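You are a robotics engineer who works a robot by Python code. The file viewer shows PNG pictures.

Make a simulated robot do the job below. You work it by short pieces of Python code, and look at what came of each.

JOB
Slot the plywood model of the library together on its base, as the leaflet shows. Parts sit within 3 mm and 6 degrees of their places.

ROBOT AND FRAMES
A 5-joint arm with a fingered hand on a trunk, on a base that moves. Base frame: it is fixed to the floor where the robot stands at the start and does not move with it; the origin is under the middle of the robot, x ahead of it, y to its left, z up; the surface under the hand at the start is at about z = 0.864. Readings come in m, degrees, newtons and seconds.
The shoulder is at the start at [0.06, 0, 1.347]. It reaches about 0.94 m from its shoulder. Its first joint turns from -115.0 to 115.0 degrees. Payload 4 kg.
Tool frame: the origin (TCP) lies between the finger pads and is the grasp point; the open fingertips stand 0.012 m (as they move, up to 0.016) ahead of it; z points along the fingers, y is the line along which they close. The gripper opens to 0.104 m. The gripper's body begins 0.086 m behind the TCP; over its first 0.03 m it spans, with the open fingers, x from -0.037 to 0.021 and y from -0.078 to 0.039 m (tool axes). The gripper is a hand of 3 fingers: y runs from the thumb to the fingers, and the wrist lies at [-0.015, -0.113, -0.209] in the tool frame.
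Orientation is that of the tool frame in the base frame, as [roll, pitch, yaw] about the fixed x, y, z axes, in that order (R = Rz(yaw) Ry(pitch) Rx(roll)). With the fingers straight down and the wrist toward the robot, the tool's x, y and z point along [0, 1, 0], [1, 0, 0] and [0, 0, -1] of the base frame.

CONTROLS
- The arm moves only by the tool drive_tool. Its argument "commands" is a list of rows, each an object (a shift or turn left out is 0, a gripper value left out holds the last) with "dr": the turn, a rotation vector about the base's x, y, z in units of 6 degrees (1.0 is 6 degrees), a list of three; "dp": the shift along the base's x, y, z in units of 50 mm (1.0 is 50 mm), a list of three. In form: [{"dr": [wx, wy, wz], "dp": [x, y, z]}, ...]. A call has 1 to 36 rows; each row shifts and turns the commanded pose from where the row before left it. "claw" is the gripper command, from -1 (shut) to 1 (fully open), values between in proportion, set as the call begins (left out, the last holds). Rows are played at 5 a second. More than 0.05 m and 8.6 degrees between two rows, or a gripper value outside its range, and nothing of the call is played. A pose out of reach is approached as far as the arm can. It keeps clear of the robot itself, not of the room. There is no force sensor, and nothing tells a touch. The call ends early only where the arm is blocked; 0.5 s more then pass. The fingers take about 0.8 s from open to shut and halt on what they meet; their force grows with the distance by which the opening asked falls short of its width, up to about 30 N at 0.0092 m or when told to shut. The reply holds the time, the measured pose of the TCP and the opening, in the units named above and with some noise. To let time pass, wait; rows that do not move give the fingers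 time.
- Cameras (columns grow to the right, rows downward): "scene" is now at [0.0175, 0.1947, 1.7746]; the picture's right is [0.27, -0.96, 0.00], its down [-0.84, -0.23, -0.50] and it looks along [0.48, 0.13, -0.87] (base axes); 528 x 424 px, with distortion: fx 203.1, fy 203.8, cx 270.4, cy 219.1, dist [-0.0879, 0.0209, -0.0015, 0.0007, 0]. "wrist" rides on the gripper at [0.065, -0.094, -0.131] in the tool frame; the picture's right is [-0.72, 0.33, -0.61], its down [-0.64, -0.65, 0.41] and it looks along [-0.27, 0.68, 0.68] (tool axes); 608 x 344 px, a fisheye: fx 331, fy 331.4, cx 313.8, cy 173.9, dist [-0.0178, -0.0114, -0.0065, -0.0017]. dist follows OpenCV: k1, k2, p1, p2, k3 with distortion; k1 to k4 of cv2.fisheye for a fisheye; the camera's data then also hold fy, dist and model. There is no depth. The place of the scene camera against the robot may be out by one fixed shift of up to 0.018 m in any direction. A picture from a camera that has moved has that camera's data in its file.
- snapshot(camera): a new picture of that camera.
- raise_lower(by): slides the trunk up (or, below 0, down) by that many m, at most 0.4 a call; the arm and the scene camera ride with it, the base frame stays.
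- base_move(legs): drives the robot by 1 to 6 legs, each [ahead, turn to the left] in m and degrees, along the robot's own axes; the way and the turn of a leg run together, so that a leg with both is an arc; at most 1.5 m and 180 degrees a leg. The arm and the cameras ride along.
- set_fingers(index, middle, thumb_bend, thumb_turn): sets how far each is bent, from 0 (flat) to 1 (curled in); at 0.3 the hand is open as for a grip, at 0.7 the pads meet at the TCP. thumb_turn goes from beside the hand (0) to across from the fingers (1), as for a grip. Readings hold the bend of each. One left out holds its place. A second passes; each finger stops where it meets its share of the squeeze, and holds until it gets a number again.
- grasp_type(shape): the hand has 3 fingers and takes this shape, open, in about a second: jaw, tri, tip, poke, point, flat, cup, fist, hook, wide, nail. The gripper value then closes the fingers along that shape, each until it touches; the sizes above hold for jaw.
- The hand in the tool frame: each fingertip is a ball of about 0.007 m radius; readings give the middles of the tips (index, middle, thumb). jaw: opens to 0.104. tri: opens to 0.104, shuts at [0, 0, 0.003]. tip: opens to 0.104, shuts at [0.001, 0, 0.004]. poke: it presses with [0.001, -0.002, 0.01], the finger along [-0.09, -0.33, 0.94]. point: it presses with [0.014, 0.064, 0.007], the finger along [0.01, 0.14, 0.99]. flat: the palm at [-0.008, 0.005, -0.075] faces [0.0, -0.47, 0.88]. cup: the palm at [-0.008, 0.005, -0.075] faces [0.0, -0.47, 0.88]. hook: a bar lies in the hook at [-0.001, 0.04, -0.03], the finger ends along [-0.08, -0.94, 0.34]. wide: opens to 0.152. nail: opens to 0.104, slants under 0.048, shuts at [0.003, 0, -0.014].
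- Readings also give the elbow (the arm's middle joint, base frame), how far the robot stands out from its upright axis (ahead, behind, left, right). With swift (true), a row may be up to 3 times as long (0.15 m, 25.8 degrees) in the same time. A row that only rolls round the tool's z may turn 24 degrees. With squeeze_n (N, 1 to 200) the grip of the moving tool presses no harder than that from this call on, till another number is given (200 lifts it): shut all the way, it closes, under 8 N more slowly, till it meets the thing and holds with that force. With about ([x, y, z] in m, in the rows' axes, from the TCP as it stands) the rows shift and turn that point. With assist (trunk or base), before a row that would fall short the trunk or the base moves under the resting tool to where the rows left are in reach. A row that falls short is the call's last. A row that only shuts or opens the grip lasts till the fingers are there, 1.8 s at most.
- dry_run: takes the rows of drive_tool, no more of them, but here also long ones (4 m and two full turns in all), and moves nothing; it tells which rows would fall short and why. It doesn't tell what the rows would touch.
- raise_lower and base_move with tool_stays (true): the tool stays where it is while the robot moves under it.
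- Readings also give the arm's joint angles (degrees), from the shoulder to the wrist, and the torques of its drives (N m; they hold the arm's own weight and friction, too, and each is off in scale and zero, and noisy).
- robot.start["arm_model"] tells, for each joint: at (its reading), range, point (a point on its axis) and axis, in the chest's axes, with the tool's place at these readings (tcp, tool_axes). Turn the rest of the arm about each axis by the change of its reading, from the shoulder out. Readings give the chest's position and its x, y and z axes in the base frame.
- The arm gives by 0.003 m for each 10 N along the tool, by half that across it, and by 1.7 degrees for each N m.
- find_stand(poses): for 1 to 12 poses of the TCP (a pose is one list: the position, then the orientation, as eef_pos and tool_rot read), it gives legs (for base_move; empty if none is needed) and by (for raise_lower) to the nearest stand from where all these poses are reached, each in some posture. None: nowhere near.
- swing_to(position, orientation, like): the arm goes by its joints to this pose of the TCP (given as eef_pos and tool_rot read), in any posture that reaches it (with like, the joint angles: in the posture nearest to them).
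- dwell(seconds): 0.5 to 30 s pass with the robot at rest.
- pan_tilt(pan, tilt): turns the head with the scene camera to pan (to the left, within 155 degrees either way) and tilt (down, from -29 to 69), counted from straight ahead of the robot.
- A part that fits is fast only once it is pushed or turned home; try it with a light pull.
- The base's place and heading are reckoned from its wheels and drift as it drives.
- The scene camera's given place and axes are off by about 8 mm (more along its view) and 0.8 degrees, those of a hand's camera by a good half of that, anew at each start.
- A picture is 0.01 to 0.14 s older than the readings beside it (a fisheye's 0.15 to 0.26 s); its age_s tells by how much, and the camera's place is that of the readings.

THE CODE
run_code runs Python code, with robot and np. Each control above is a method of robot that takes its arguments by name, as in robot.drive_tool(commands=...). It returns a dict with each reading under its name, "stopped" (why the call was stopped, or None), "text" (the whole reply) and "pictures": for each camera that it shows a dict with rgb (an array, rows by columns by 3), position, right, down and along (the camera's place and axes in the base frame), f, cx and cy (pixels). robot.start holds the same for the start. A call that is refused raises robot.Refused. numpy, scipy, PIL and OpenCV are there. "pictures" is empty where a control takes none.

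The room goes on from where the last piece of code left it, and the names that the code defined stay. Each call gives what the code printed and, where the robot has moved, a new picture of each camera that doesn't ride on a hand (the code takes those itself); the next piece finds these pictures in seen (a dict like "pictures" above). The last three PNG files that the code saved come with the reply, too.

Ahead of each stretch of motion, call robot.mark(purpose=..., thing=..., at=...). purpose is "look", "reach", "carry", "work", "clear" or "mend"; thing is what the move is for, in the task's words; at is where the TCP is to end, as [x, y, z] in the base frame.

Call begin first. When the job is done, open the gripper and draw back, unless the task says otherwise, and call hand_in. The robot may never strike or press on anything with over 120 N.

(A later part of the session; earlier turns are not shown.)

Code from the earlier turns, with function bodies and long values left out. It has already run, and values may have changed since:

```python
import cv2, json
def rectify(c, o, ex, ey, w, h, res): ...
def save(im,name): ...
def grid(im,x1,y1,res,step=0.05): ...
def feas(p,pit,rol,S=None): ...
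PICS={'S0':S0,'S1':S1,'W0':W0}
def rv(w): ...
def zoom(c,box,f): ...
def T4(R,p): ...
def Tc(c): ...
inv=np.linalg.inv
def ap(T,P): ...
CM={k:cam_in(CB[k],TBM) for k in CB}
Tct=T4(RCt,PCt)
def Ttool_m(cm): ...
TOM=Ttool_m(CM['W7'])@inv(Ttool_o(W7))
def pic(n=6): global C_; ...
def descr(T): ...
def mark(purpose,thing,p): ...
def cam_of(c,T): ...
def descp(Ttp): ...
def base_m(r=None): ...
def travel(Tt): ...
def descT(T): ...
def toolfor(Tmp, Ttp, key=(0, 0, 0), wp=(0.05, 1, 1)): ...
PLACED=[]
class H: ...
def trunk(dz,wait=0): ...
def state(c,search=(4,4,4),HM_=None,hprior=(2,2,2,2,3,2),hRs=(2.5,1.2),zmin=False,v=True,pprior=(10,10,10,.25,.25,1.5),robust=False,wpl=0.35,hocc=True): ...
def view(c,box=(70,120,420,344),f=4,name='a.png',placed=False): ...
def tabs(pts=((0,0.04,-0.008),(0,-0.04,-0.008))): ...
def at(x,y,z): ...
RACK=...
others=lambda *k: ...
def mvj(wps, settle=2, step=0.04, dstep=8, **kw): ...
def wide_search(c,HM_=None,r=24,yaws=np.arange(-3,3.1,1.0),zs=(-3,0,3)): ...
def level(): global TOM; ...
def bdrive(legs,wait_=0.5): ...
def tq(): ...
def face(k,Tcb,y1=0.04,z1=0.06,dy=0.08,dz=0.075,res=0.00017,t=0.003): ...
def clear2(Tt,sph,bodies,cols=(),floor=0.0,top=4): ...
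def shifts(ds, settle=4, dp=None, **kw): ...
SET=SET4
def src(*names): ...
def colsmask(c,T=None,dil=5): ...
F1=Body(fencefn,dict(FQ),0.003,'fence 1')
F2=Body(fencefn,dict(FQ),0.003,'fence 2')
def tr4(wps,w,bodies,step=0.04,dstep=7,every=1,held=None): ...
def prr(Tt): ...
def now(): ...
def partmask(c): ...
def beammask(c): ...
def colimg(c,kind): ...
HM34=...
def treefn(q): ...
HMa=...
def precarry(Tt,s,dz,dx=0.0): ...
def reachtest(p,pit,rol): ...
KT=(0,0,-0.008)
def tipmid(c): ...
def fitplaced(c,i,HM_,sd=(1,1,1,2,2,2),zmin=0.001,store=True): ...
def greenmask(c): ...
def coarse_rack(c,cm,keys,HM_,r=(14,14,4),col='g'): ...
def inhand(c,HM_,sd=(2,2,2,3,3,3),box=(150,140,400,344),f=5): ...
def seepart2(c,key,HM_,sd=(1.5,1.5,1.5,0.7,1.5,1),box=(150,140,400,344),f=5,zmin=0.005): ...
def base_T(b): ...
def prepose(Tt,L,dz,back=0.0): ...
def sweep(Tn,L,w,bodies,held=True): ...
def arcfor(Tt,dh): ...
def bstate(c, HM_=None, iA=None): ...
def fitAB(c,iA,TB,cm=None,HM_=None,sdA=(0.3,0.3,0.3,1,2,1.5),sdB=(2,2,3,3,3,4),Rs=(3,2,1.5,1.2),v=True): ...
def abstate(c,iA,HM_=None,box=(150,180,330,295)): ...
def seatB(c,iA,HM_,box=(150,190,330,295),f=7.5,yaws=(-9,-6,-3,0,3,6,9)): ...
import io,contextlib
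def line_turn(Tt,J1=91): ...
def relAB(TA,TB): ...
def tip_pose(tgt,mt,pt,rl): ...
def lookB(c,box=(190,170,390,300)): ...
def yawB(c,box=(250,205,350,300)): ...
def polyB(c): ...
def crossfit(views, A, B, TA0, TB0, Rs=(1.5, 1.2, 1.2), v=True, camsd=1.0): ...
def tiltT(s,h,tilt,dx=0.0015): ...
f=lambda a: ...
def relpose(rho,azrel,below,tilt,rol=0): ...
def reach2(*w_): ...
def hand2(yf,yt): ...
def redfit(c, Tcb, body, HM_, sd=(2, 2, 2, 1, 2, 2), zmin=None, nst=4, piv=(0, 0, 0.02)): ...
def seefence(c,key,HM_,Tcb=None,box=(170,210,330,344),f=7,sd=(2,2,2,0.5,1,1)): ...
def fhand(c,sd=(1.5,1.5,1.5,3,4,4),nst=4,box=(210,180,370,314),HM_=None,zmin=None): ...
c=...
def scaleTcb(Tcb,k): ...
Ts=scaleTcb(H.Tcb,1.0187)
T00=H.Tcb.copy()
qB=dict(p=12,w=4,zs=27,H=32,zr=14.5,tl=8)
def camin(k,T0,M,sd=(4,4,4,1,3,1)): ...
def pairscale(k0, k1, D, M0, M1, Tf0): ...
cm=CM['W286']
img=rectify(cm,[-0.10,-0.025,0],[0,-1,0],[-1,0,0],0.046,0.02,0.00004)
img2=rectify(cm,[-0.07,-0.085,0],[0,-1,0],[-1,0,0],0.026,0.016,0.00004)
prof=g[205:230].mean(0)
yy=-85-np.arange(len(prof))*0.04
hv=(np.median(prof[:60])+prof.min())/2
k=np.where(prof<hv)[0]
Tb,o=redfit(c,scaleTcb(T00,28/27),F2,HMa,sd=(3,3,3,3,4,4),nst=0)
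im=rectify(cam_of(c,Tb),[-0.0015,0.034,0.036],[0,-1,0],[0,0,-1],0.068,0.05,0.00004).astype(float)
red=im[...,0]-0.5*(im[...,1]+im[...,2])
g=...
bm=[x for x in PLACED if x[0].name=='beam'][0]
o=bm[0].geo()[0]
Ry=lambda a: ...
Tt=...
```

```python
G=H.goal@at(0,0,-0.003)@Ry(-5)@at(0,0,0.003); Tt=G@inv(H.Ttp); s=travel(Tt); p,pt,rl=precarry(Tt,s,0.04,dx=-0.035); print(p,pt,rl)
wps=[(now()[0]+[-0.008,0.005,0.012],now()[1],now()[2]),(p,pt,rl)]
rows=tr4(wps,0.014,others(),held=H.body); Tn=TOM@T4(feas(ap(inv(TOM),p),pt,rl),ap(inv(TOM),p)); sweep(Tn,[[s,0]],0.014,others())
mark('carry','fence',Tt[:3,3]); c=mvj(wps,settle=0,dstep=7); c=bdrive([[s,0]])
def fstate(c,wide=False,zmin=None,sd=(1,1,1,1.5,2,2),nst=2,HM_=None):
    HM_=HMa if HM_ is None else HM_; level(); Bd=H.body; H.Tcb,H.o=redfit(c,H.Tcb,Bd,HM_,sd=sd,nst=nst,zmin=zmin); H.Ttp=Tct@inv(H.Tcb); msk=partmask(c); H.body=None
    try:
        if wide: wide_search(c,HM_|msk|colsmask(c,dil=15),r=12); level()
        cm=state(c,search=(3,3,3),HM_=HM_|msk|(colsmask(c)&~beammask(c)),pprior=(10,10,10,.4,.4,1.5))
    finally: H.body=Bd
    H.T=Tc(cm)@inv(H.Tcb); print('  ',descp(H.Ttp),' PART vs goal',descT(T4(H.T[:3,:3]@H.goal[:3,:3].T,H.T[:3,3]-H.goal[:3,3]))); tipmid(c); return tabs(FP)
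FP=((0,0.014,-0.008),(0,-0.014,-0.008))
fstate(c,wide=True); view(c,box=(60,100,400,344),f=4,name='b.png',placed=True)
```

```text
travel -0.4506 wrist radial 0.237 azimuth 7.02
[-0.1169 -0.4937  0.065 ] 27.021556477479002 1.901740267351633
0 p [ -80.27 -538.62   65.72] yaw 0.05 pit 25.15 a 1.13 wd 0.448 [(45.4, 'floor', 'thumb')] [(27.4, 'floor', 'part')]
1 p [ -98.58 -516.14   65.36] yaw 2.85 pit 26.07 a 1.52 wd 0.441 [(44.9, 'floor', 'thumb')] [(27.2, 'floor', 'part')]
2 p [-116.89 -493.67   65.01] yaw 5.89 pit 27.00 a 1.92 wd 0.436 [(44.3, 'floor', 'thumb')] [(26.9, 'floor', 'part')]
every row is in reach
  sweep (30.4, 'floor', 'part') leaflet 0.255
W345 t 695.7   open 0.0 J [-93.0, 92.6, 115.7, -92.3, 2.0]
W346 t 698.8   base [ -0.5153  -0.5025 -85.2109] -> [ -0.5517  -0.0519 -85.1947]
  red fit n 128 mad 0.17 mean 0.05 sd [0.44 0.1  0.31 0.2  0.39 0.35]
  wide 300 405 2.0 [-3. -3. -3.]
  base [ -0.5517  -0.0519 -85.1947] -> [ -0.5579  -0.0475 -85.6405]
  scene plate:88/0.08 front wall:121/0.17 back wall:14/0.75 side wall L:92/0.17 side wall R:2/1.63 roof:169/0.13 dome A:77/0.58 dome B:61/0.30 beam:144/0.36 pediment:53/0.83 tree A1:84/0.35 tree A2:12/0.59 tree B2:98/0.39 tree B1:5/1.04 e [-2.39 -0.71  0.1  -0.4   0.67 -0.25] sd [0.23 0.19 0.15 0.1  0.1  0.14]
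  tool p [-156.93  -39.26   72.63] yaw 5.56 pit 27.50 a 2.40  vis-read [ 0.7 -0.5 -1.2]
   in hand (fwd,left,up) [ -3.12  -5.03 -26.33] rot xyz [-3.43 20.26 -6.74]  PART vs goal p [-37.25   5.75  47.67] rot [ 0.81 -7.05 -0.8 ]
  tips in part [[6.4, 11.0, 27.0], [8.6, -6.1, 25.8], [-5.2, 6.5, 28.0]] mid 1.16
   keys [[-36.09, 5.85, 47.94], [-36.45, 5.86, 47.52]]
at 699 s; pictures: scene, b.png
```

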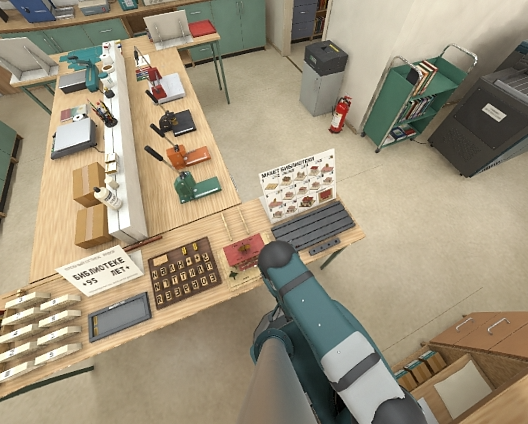

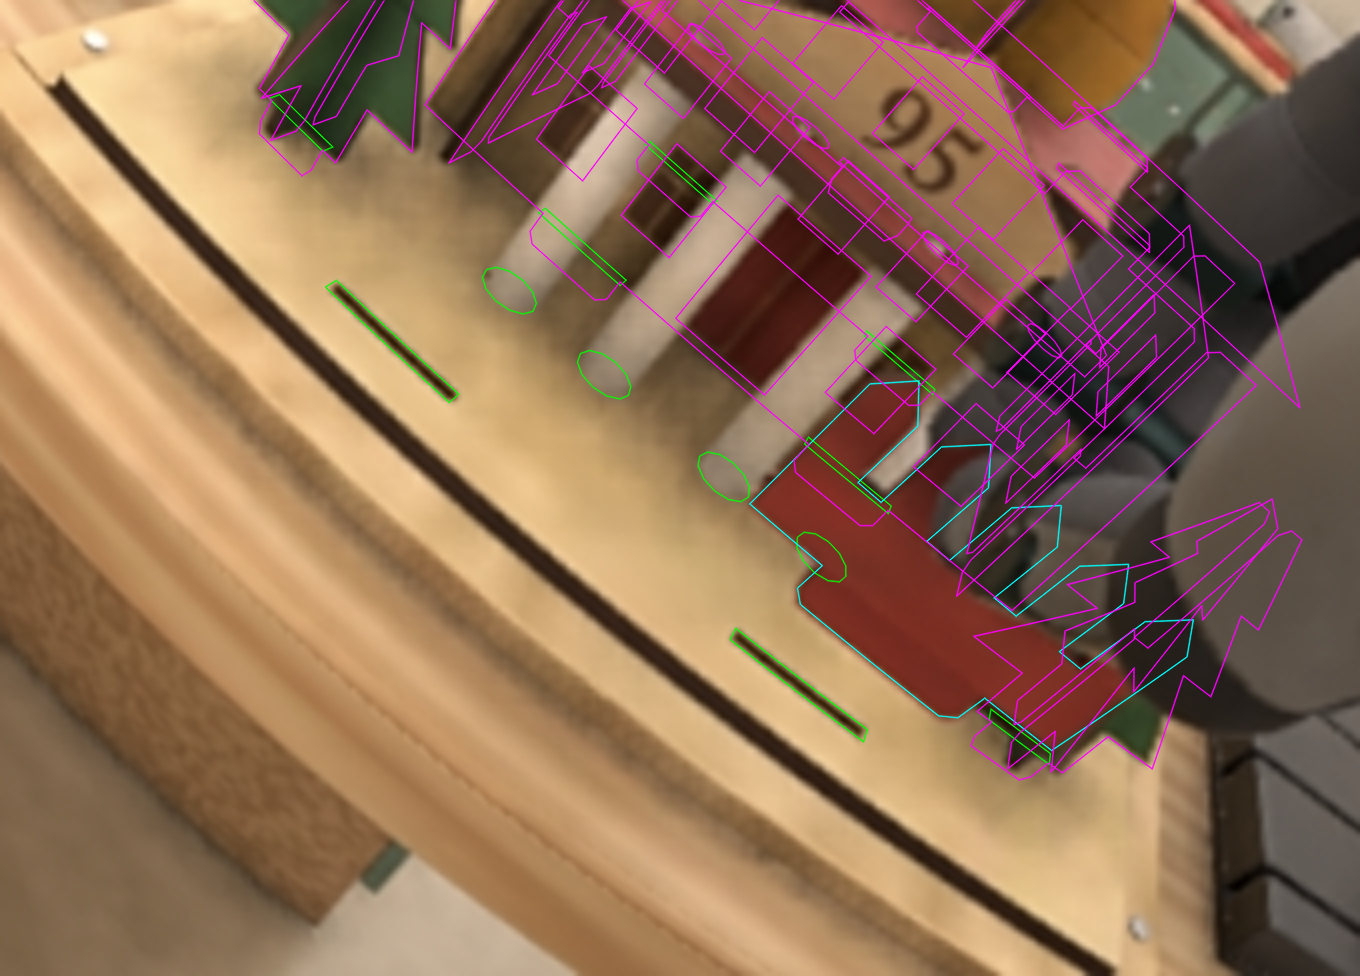

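```python
def lean(a,dx=0,dz=0): return at(dx,0,dz)@H.goal@at(0,0,-0.008)@Ry(a)@at(0,0,0.008)
level()
for wp in ((0.3,0.5,1),(0.1,0.5,1),(1,1,1)):
    Tt,e=toolfor(lean(-6,-0.001,0.012),H.Ttp,KT,wp); print(wp,descr(Tt),e.round(2),clear2(Tt,hand2(0.0135,0.003),PLACED,SET,top=2),clear2(at(0.001,0,-0.008)@Tt,hand2(0.0175,0.003),PLACED,SET,top=1))
travel(lean(-6)@inv(H.Ttp))
```

```text
(0.3, 0.5, 1) p [-121.1   -43.48   36.89] yaw 7.26 pit 26.18 a -0.75 [-2.13 -0.06 -0.24] [(8.7, 'beam', 'middle'), (20.2, 'col0', 'middle')] [(4.3, 'beam', 'middle')]
(0.1, 0.5, 1) p [-121.09  -43.35   36.88] yaw 7.57 pit 26.08 a -1.05 [-2.39 -0.01 -0.03] [(8.6, 'beam', 'middle'), (20.0, 'col0', 'middle')] [(4.2, 'beam', 'middle')]
(1, 1, 1) p [-121.07  -44.06   36.98] yaw 5.82 pit 26.37 a 0.64 [-0.96 -0.09 -1.19] [(8.8, 'beam', 'middle'), (20.8, 'col0', 'middle')] [(4.4, 'beam', 'middle')]
travel 0.0143 wrist radial 0.240 azimuth 8.10
at 699 s; pictures: none, as the robot has not moved
```

```python
Tt,e=toolfor(lean(-6,-0.001,0.0125),H.Ttp,KT,(0.2,0.5,1)); pt,rl=prr(Tt); wps=[(Tt[:3,3]+[-0.009,0.001,0.008],pt,rl,0.022),(Tt[:3,3],pt,rl,0.007)]
rows=tr4(wps,0.014,others(),held=H.body); mark('carry','fence',Tt[:3,3]); c=mvj(wps,settle=4,dstep=7)
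fstate(c); view(c,box=(220,210,370,320),f=9,name='b.png')
```

```text
0 p [-143.51  -40.83   59.01] yaw 6.72 pit 26.47 a 0.54 wd 0.451 [(34.4, 'beam', 'middle')] [(24.3, 'floor', 'part')]
1 p [-130.09  -42.4    45.38] yaw 7.72 pit 26.12 a -0.93 wd 0.469 [(18.6, 'beam', 'middle')] [(10.5, 'floor', 'part')]
2 p [-125.59  -42.9    41.38] yaw 7.58 pit 26.12 a -0.93 wd 0.474 [(13.3, 'beam', 'middle')] [(6.5, 'floor', 'part')]
3 p [-121.09  -43.4    37.38] yaw 7.45 pit 26.12 a -0.93 wd 0.480 [(8.3, 'beam', 'middle')] [(2.5, 'floor', 'part')]
every row is in reach
W347 t 700.5   open 0.0 J [-92.1, 95.7, 105.7, -84.6, -1.1]
  red fit n 114 mad 0.19 mean -0.02 sd [0.45 0.1  0.33 0.21 0.44 0.39]
  scene plate:88/0.08 front wall:191/0.15 back wall:16/0.31 side wall L:119/0.13 roof:156/0.21 dome A:85/0.67 dome B:58/0.56 beam:160/0.41 pediment:36/0.75 tree A1:162/0.23 tree A2:13/0.74 tree B2:112/0.49 tree B1:20/1.32 e [-1.08 -0.28 -0.65 -0.38  0.6   0.07] sd [0.17 0.14 0.1  0.07 0.07 0.11]
  tool p [-121.    -42.94   37.6 ] yaw 7.44 pit 26.74 a -0.77 vis-aim [0.1  0.45 0.22] [ 0.22 -0.6   0.06] vis-read [-0.4  0.2  0.1]
   in hand (fwd,left,up) [ -3.48  -4.99 -25.99] rot xyz [-3.35 21.43 -6.24]  PART vs goal p [-1.95  0.87 12.89] rot [-2.16 -5.47  0.31]
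  tips in part [[6.4, 10.9, 27.0], [8.5, -6.2, 25.8], [-5.2, 6.5, 27.8]] mid 1.12
   keys [[-1.24, 0.56, 12.4], [-1.14, 0.58, 13.46]]
at 701 s; pictures: scene, b.png
```

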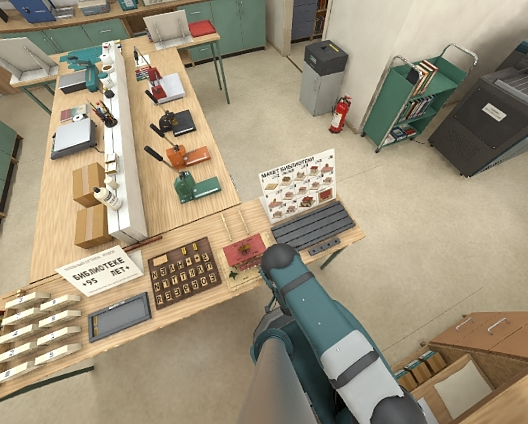

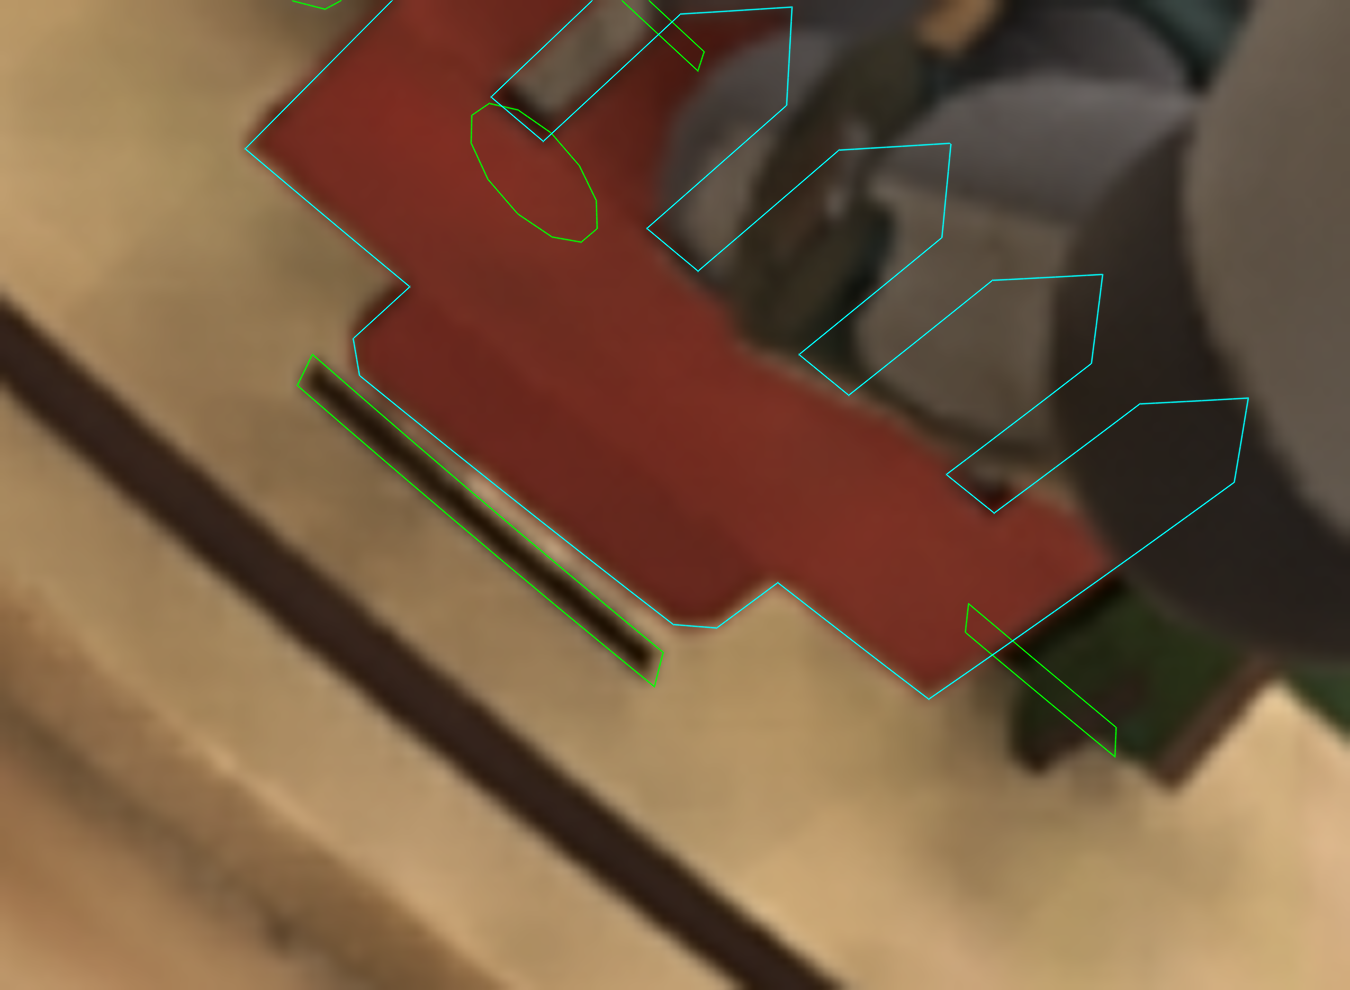

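```python
c=shifts([(1.25,-0.4,-2.8)]); e=fstate(c,nst=0); view(c,box=(220,210,370,320),f=9,name='b.png')
c=pic(); e=fstate(c,nst=0)
```

```text
W348 t 701.6  tq [-0.35, -15.51, 1.52, -1.1, 0.07]
  red fit n 119 mad 0.17 mean 0.03 sd [0.46 0.11 0.33 0.2  0.4  0.39]
  scene plate:58/0.08 front wall:190/0.22 back wall:10/0.55 side wall L:121/0.12 roof:150/0.23 dome A:85/0.41 dome B:55/0.39 beam:158/0.22 pediment:44/0.59 tree A1:156/0.19 tree A2:10/1.07 tree B2:98/0.30 tree B1:17/1.40 e [-0.88  0.07 -0.31 -0.37  0.58  0.36] sd [0.17 0.15 0.1  0.07 0.07 0.13]
  tool p [-120.99  -42.25   34.66] yaw 7.05 pit 26.80 a -0.72 vis-aim [-1.25  1.09 -0.14] [ 0.05 -0.05 -0.29] vis-read [ 0.3  0.5 -0.2]
   in hand (fwd,left,up) [ -3.24  -5.12 -26.28] rot xyz [-3.31 21.36 -6.23]  PART vs goal p [-1.6   1.44  9.8 ] rot [-2.08 -5.57 -0.05]
  tips in part [[6.1, 11.0, 27.1], [8.2, -6.1, 26.0], [-5.5, 6.6, 28.0]] mid 0.81
   keys [[-0.78, 1.14, 9.34], [-0.86, 1.16, 10.35]]
  red fit n 119 mad 0.16 mean 0.02 sd [0.46 0.11 0.33 0.2  0.4  0.39]
  scene plate:57/0.07 front wall:192/0.22 back wall:11/0.52 side wall L:121/0.11 roof:150/0.24 dome A:86/0.41 dome B:54/0.37 beam:158/0.22 pediment:45/0.61 tree A1:152/0.20 tree A2:10/1.11 tree B2:99/0.29 tree B1:16/1.34 e [-1.35 -0.22 -0.5  -0.37  0.58  0.01] sd [0.17 0.15 0.1  0.07 0.07 0.13]
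  tool p [-121.01  -42.24   34.66] yaw 7.03 pit 26.80 a -0.72  vis-read [-0.  0. -0.]
   in hand (fwd,left,up) [ -3.21  -5.09 -26.35] rot xyz [-3.26 21.36 -6.23]  PART vs goal p [-1.56  1.48  9.74] rot [-2.03 -5.58 -0.05]
  tips in part [[6.1, 11.0, 27.2], [8.2, -6.1, 26.1], [-5.6, 6.6, 28.0]] mid 0.76
   keys [[-0.75, 1.19, 9.29], [-0.82, 1.21, 10.28]]
at 702 s; pictures: scene, b.png
```

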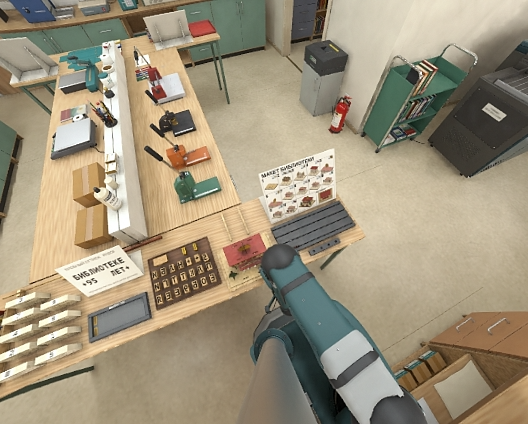

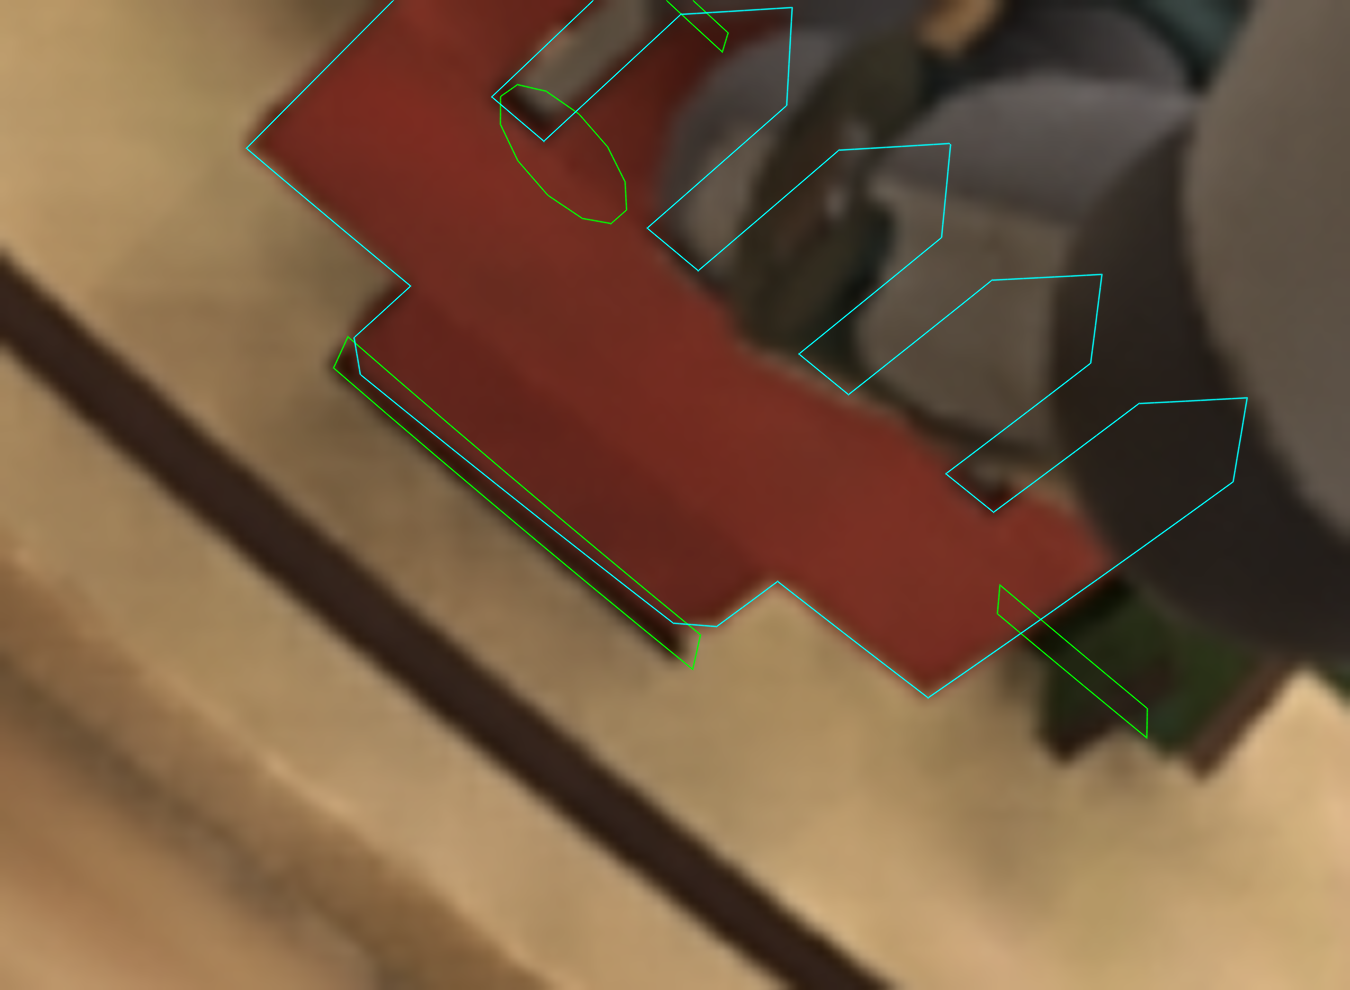

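```python
c=shifts([(0.8,-0.9,0.1)]); e=fstate(c,nst=0); view(c,box=(220,210,370,320),f=9,name='b.png')
c=pic(); e=fstate(c,nst=0)
```

```text
W350 t 702.7  tq [-0.35, -15.4, 1.32, -1.09, 0.07]
  red fit n 119 mad 0.22 mean 0.07 sd [0.47 0.11 0.33 0.21 0.42 0.4 ]
  scene plate:68/0.09 front wall:191/0.21 back wall:15/0.62 side wall L:116/0.12 roof:146/0.21 dome A:86/0.54 dome B:57/0.40 beam:143/0.27 pediment:52/0.70 tree A1:156/0.18 tree A2:10/1.16 tree B2:105/0.30 tree B1:17/1.28 e [-0.65  0.07 -0.49 -0.34  0.54  0.01] sd [0.18 0.15 0.1  0.07 0.07 0.13]
  tool p [-120.22  -43.61   34.51] yaw 7.03 pit 26.77 a -0.78 vis-aim [-0.01 -0.48 -0.25] [-0.06  0.03  0.1 ] vis-read [0.3 0.7 1.1]
   in hand (fwd,left,up) [ -3.14  -5.18 -26.44] rot xyz [-3.37 21.59 -6.23]  PART vs goal p [-0.67  0.    9.56] rot [-2.21 -5.32 -0.1 ]
  tips in part [[5.8, 11.0, 27.3], [7.9, -6.1, 26.1], [-5.8, 6.6, 28.0]] mid 0.54
   keys [[0.12, -0.31, 9.06], [0.02, -0.29, 10.14]]
  red fit n 120 mad 0.22 mean 0.06 sd [0.47 0.12 0.33 0.21 0.41 0.4 ]
  scene plate:60/0.08 front wall:188/0.20 back wall:14/0.67 side wall L:114/0.12 roof:143/0.20 dome A:85/0.55 dome B:53/0.37 beam:159/0.25 pediment:50/0.71 tree A1:152/0.17 tree A2:10/1.17 tree B2:100/0.30 tree B1:17/1.32 e [-1.31 -0.21 -0.39 -0.35  0.54  0.01] sd [0.18 0.15 0.1  0.07 0.07 0.13]
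  tool p [-120.24  -43.6    34.5 ] yaw 7.01 pit 26.77 a -0.77  vis-read [-0.  0. -0.]
   in hand (fwd,left,up) [ -3.16  -5.21 -26.42] rot xyz [-3.45 21.59 -6.27]  PART vs goal p [-0.72 -0.01  9.55] rot [-2.27 -5.32 -0.17]
  tips in part [[5.9, 11.0, 27.3], [8.0, -6.1, 26.1], [-5.8, 6.6, 28.0]] mid 0.56
   keys [[0.09, -0.34, 9.04], [-0.05, -0.32, 10.15]]
at 703 s; pictures: scene, b.png
```

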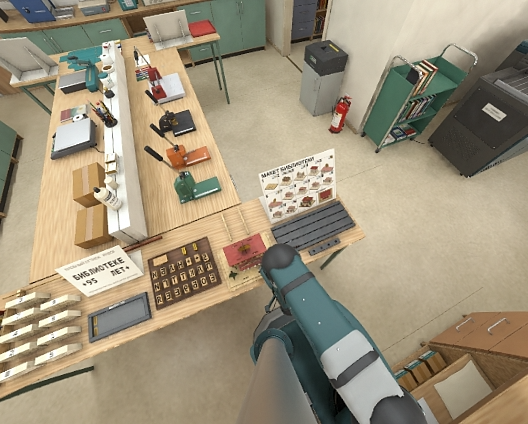

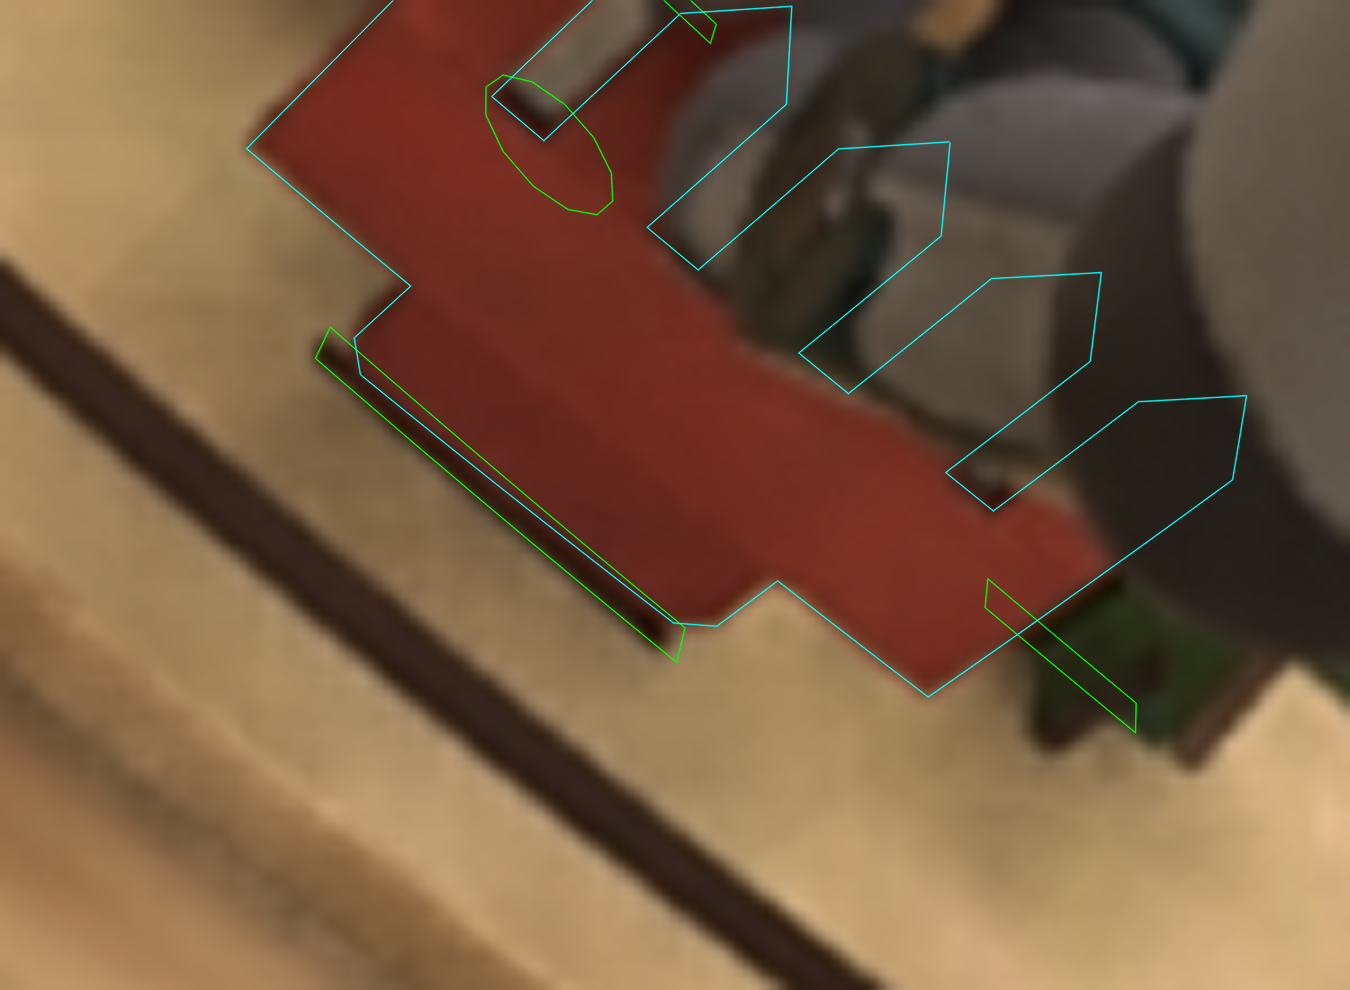

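```python
t0=tq(); kprev=c['name']; mark('carry','fence',now()[0]+[0,0,-0.006]); c=trunk(-4,0.5); print((tq()-t0).round(2)); e=fstate(c,nst=0,zmin=-0.004); view(c,box=(220,210,370,320),f=9,name='b.png'); print(c['r']['fingertips'])
save(np.vstack([zoom(PICS[k],(230,220,360,305),9) for k in (kprev,c['name'])]),'a.png')
```

```text
W352 t 704.0   trunk -4 read -2.9 dJ [ 0.  -0.1  0.2 -0.1  0. ] tq [-0.38, -14.91, 1.73, -0.74, 0.05]
[-0.03  0.49  0.41  0.35 -0.02]
  red fit n 90 mad 0.15 mean 0.01 sd [0.47 0.11 0.34 0.23 0.55 0.43]
  scene plate:59/0.08 front wall:201/0.26 back wall:12/0.16 side wall L:115/0.11 roof:122/0.30 dome A:81/0.37 dome B:50/0.44 beam:160/0.21 pediment:58/0.71 tree A1:148/0.18 tree A2:9/1.04 tree B2:93/0.31 tree B1:13/1.38 e [-2.01 -1.1  -0.38 -0.45  0.67 -0.04] sd [0.17 0.15 0.11 0.07 0.08 0.13]
  tool p [-120.14  -43.94   31.38] yaw 6.99 pit 26.83 a -0.77 vis-aim [ 0.11 -0.34  0.88] [ 0.   -0.06 -0.03] vis-read [-1.3 -0.2  0.6]
   in hand (fwd,left,up) [ -2.74  -5.48 -26.59] rot xyz [-3.95 20.72 -7.32]  PART vs goal p [-0.1  -0.58  6.48] rot [-2.46 -6.27 -1.33]
  tips in part [[5.5, 11.3, 27.3], [8.0, -5.8, 26.0], [-5.3, 5.6, 27.8]] mid 0.74
   keys [[1.12, -0.95, 5.96], [0.41, -0.92, 7.12]]
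[[0.0061, 0.0134, 0.0041], [-0.0112, 0.0133, 0.0046], [0.002, 0.0029, -0.0007]]
at 704 s; pictures: scene, b.png, a.png
```

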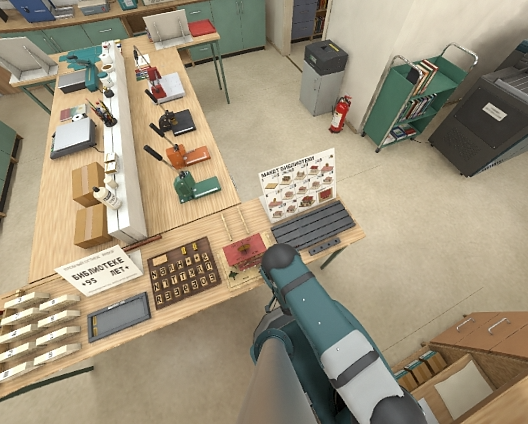

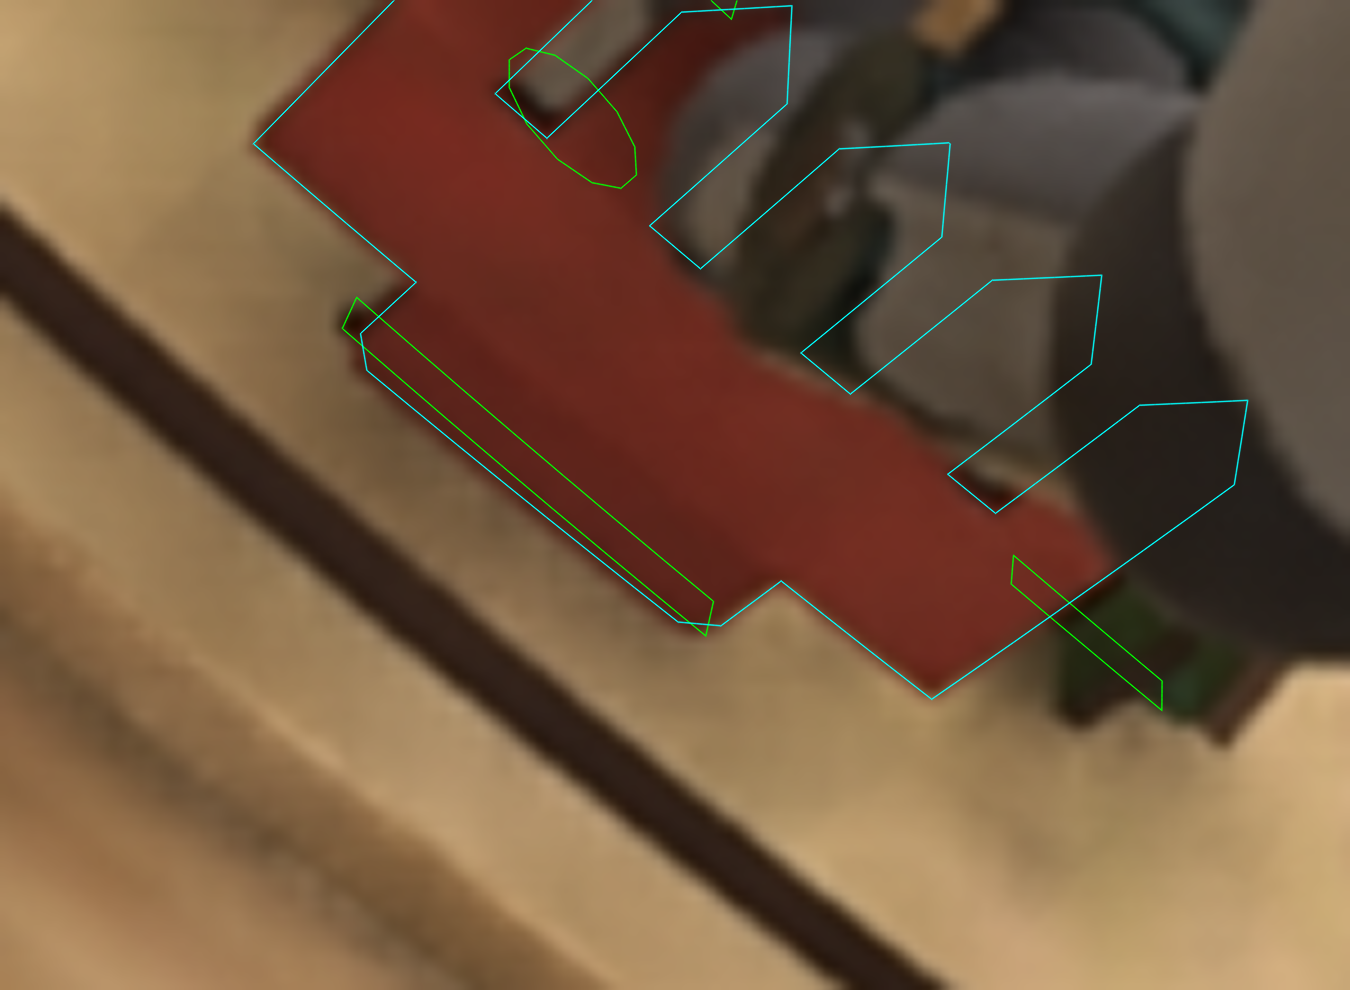

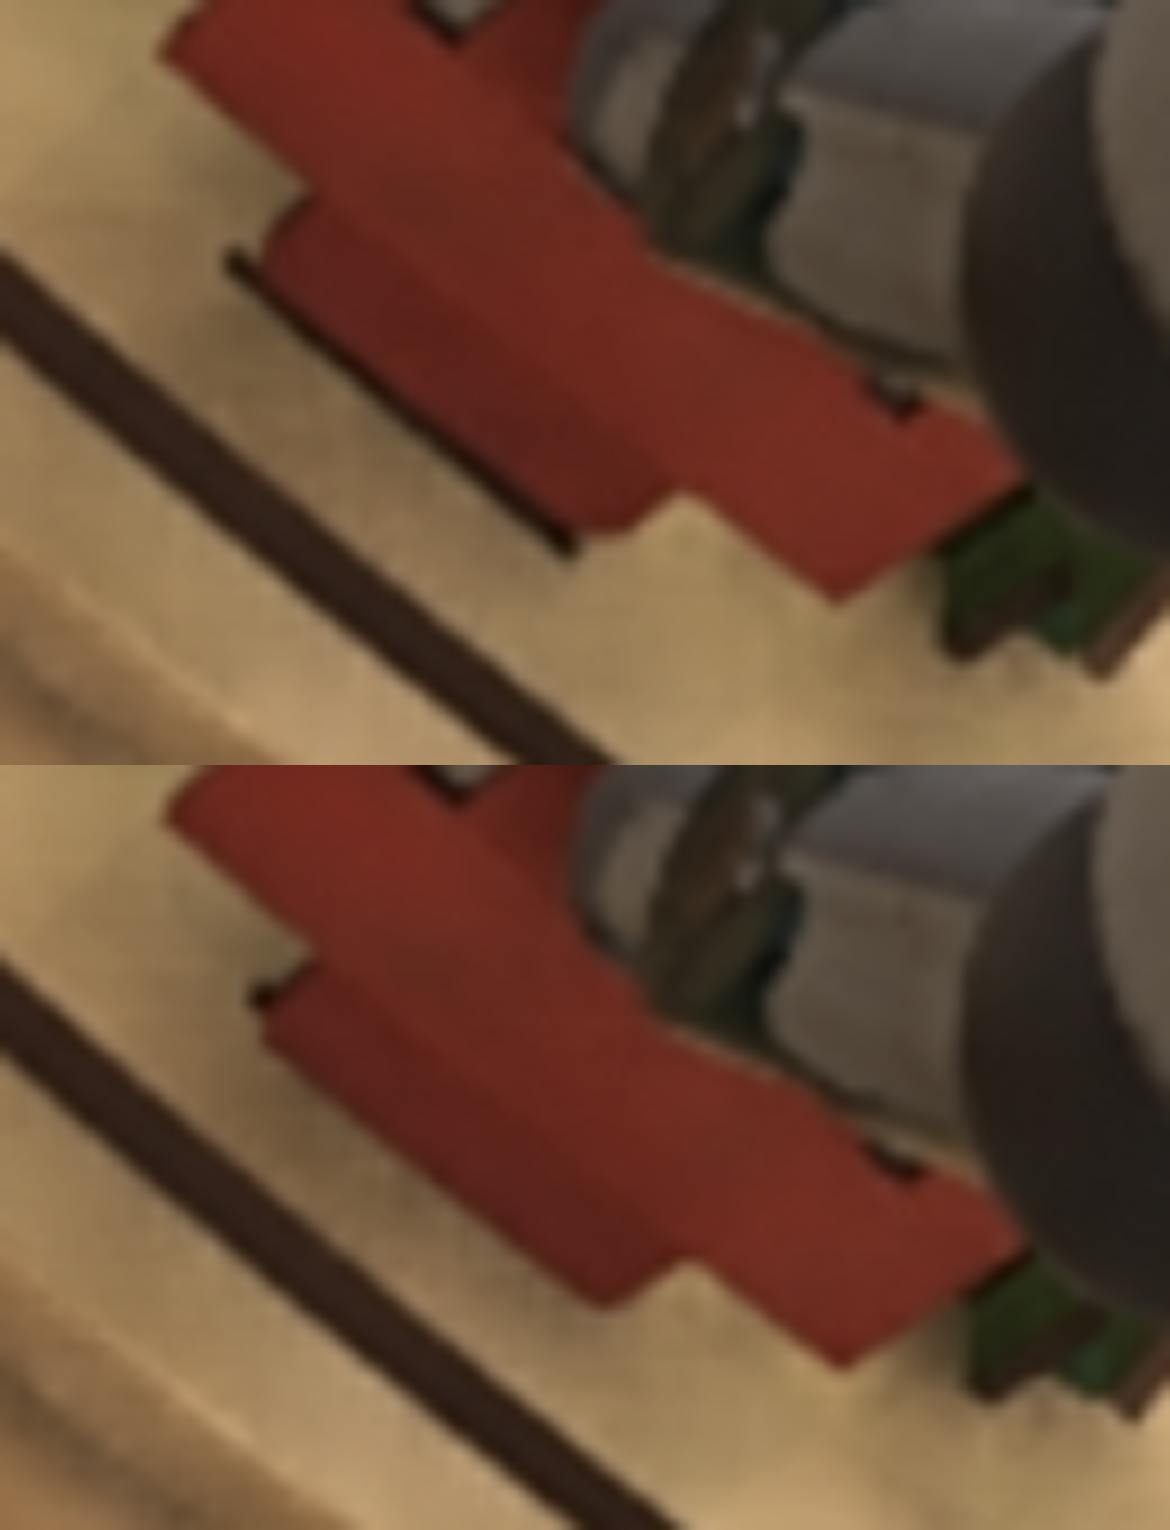

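```python
camp=Tc(CM[c['name']])[:3,3]; kp=ap(H.T,[-0.0015,0.013,-0.008]); KD_=1-(0-kp[2])/(camp[2]-kp[2]); print(camp,kp,KD_)
def truekeys(c,T=None):
    camp=Tc(CM[c['name']])[:3,3]; P=ap(H.T if T is None else T,FP); P=camp+(P-camp)*KD_; e=(P-ap(H.goal,FP))*1e3; print('   true keys',e.round(2).tolist()); return e
e=truekeys(c)
Tu=Tc(CM['W351'])@inv(redfit(PICS['W351'],H.Tcb,F2,HMa,sd=(2,2,2,2,2,2),nst=2)[0]); truekeys(PICS['W351'],Tu)
print(descr(Ttool_m(CM['W351'])),descr(Ttool_m(CM[c['name']])))
save(grid(rectify(CM[c['name']],[-0.098,-0.025,0],[0,-1,0],[-1,0,0],0.046,0.024,0.00004),-0.098,-0.025,0.00004,0.005),'a.png')
```

```text
[-0.2629  0.0029  0.1002] [-0.1103 -0.0359 -0.0022] 0.9788476448278893
   true keys [[-2.14, -0.15, 8.12], [-2.84, 0.48, 9.26]]
  red fit n 120 mad 0.22 mean 0.08 sd [0.55 0.13 0.36 0.21 0.42 0.43]
   true keys [[-3.26, 0.48, 11.27], [-3.37, 1.1, 12.34]]
p [-120.24  -43.6    34.5 ] yaw 7.01 pit 26.77 a -0.77 p [-120.14  -43.94   31.38] yaw 6.99 pit 26.83 a -0.77
at 704 s; pictures: a.png
```

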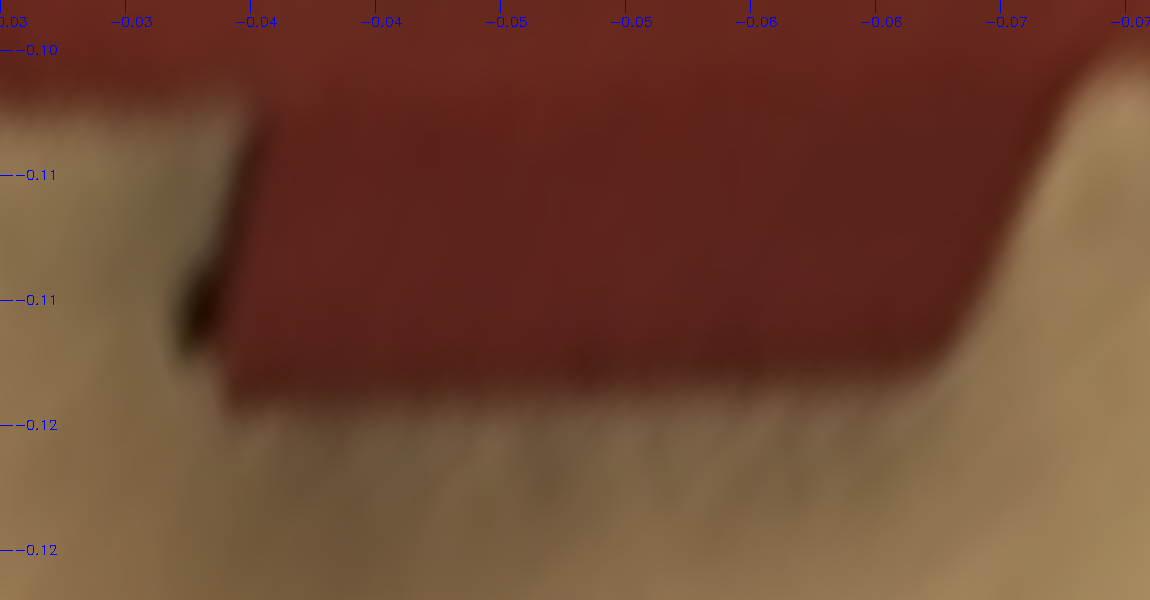

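```python
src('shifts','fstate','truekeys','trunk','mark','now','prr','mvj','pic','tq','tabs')
print(now())
```

```text
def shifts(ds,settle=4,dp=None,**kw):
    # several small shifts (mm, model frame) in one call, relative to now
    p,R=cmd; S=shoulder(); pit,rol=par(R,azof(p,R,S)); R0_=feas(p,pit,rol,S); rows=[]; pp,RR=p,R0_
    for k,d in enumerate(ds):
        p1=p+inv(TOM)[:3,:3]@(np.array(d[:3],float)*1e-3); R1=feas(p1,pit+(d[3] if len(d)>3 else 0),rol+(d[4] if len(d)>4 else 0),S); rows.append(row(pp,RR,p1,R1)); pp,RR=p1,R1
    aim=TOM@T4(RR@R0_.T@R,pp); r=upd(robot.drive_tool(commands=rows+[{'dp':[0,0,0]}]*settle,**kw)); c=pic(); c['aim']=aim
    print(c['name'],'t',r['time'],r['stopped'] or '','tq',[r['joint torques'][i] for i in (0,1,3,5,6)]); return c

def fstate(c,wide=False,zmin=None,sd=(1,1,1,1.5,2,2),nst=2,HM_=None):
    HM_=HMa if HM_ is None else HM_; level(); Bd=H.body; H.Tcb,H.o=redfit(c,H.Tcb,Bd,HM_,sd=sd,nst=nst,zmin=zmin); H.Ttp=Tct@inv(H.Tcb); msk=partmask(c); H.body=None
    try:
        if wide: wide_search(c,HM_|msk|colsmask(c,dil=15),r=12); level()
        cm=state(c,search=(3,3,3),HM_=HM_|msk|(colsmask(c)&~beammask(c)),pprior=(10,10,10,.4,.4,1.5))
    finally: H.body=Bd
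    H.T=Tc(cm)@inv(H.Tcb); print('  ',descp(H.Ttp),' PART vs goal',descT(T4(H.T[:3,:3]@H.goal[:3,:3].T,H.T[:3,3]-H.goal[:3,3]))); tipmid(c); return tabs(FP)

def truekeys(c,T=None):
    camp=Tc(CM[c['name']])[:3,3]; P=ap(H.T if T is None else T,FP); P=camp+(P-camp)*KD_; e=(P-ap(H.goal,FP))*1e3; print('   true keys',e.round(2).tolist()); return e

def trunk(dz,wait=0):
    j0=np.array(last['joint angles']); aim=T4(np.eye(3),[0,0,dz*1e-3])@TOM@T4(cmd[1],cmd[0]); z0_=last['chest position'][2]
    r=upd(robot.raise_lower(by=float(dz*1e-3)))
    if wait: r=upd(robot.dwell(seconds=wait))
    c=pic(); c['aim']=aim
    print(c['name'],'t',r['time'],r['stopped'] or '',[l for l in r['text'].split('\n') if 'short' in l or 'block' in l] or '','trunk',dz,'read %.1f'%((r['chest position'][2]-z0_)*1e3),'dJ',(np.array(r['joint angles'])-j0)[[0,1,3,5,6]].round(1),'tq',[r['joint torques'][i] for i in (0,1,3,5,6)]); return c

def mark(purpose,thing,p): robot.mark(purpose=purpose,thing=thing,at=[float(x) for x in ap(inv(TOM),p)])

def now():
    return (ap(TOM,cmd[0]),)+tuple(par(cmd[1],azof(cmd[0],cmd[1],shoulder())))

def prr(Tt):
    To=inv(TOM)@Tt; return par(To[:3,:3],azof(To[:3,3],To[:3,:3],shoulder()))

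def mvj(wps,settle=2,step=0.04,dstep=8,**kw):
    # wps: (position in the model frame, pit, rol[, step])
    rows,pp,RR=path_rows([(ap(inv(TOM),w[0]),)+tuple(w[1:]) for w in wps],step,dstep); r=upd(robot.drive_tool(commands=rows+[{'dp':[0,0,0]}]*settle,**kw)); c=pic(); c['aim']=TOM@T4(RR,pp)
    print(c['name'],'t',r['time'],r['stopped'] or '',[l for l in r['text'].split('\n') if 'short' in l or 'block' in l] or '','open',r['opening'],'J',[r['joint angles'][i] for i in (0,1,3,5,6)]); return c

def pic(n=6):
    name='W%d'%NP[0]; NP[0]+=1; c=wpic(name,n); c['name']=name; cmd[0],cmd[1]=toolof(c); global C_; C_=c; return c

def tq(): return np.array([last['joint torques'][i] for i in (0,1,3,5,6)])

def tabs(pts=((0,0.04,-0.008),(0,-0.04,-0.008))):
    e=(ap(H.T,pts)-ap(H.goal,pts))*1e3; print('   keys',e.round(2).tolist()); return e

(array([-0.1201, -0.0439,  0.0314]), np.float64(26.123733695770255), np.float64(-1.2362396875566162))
at 704 s; pictures: none, as the robot has not moved
```

```python
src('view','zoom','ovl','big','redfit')
print(FP)
e=fstate(c,nst=0); truekeys(c)
import PIL.Image as I
I.fromarray(c['rgb']).resize((1216,688),I.BICUBIC).save('/tmp/cur.png')
```

```text
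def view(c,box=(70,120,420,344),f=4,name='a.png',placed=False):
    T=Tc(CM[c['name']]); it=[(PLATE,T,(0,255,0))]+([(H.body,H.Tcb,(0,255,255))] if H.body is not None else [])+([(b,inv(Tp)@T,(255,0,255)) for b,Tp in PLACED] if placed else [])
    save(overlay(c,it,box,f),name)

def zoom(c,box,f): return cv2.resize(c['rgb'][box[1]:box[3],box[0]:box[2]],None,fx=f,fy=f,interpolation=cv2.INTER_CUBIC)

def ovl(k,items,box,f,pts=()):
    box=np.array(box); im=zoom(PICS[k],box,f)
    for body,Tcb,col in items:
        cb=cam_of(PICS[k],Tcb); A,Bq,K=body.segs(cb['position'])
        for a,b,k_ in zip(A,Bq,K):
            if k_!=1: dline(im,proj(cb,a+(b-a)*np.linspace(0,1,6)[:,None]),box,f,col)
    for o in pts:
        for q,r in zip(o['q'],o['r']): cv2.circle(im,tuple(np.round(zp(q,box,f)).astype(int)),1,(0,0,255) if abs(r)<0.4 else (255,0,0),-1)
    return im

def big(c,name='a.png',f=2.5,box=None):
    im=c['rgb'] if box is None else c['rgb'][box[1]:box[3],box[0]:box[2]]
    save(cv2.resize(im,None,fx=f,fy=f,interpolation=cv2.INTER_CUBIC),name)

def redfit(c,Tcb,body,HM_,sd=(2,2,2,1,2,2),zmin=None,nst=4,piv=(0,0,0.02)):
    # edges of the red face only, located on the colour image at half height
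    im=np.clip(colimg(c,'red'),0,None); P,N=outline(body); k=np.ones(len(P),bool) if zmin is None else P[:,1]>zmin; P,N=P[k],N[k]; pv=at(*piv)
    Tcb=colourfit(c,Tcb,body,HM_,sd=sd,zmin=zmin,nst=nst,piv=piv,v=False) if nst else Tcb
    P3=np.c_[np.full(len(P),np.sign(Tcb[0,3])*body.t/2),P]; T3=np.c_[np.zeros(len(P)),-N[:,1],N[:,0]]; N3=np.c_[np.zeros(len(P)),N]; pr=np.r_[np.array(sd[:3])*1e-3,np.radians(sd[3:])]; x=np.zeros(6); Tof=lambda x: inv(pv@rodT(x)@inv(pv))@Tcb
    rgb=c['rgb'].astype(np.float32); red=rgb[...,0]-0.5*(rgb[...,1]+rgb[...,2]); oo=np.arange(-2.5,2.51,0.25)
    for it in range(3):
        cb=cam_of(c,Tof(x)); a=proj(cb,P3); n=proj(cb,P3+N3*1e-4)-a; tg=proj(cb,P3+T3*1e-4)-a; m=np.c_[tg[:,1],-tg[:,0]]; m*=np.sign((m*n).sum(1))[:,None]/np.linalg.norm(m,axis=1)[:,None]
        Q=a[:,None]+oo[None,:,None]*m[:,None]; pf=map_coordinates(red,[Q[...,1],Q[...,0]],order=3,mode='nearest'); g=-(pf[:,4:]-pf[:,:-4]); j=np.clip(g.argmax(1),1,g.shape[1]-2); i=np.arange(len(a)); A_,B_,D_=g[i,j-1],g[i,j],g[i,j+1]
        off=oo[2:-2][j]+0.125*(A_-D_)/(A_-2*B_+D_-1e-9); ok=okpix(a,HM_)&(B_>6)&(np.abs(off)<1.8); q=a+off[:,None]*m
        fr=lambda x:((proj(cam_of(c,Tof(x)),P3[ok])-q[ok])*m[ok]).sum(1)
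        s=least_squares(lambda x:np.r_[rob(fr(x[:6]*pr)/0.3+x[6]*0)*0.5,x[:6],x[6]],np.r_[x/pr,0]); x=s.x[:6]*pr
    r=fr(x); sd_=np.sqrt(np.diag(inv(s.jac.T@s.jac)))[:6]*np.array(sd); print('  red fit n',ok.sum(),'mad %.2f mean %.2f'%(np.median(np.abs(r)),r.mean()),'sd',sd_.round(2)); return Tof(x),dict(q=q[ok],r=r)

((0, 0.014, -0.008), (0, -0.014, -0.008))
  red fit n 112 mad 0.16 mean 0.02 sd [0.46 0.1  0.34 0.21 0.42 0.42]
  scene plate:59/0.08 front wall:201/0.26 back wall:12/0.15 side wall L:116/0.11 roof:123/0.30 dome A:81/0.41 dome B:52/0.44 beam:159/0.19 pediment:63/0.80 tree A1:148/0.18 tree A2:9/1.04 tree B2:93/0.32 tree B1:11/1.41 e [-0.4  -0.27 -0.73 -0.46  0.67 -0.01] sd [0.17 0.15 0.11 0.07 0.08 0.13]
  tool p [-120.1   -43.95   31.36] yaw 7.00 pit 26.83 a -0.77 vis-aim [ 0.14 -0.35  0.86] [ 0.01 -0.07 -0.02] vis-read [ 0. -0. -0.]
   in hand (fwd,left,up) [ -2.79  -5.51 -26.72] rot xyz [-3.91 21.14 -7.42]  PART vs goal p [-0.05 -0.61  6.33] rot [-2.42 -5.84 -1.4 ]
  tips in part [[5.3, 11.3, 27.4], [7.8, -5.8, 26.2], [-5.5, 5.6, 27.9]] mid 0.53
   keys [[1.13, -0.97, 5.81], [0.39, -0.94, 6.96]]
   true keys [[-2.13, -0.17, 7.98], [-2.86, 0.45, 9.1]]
at 704 s; pictures: cur.png
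```

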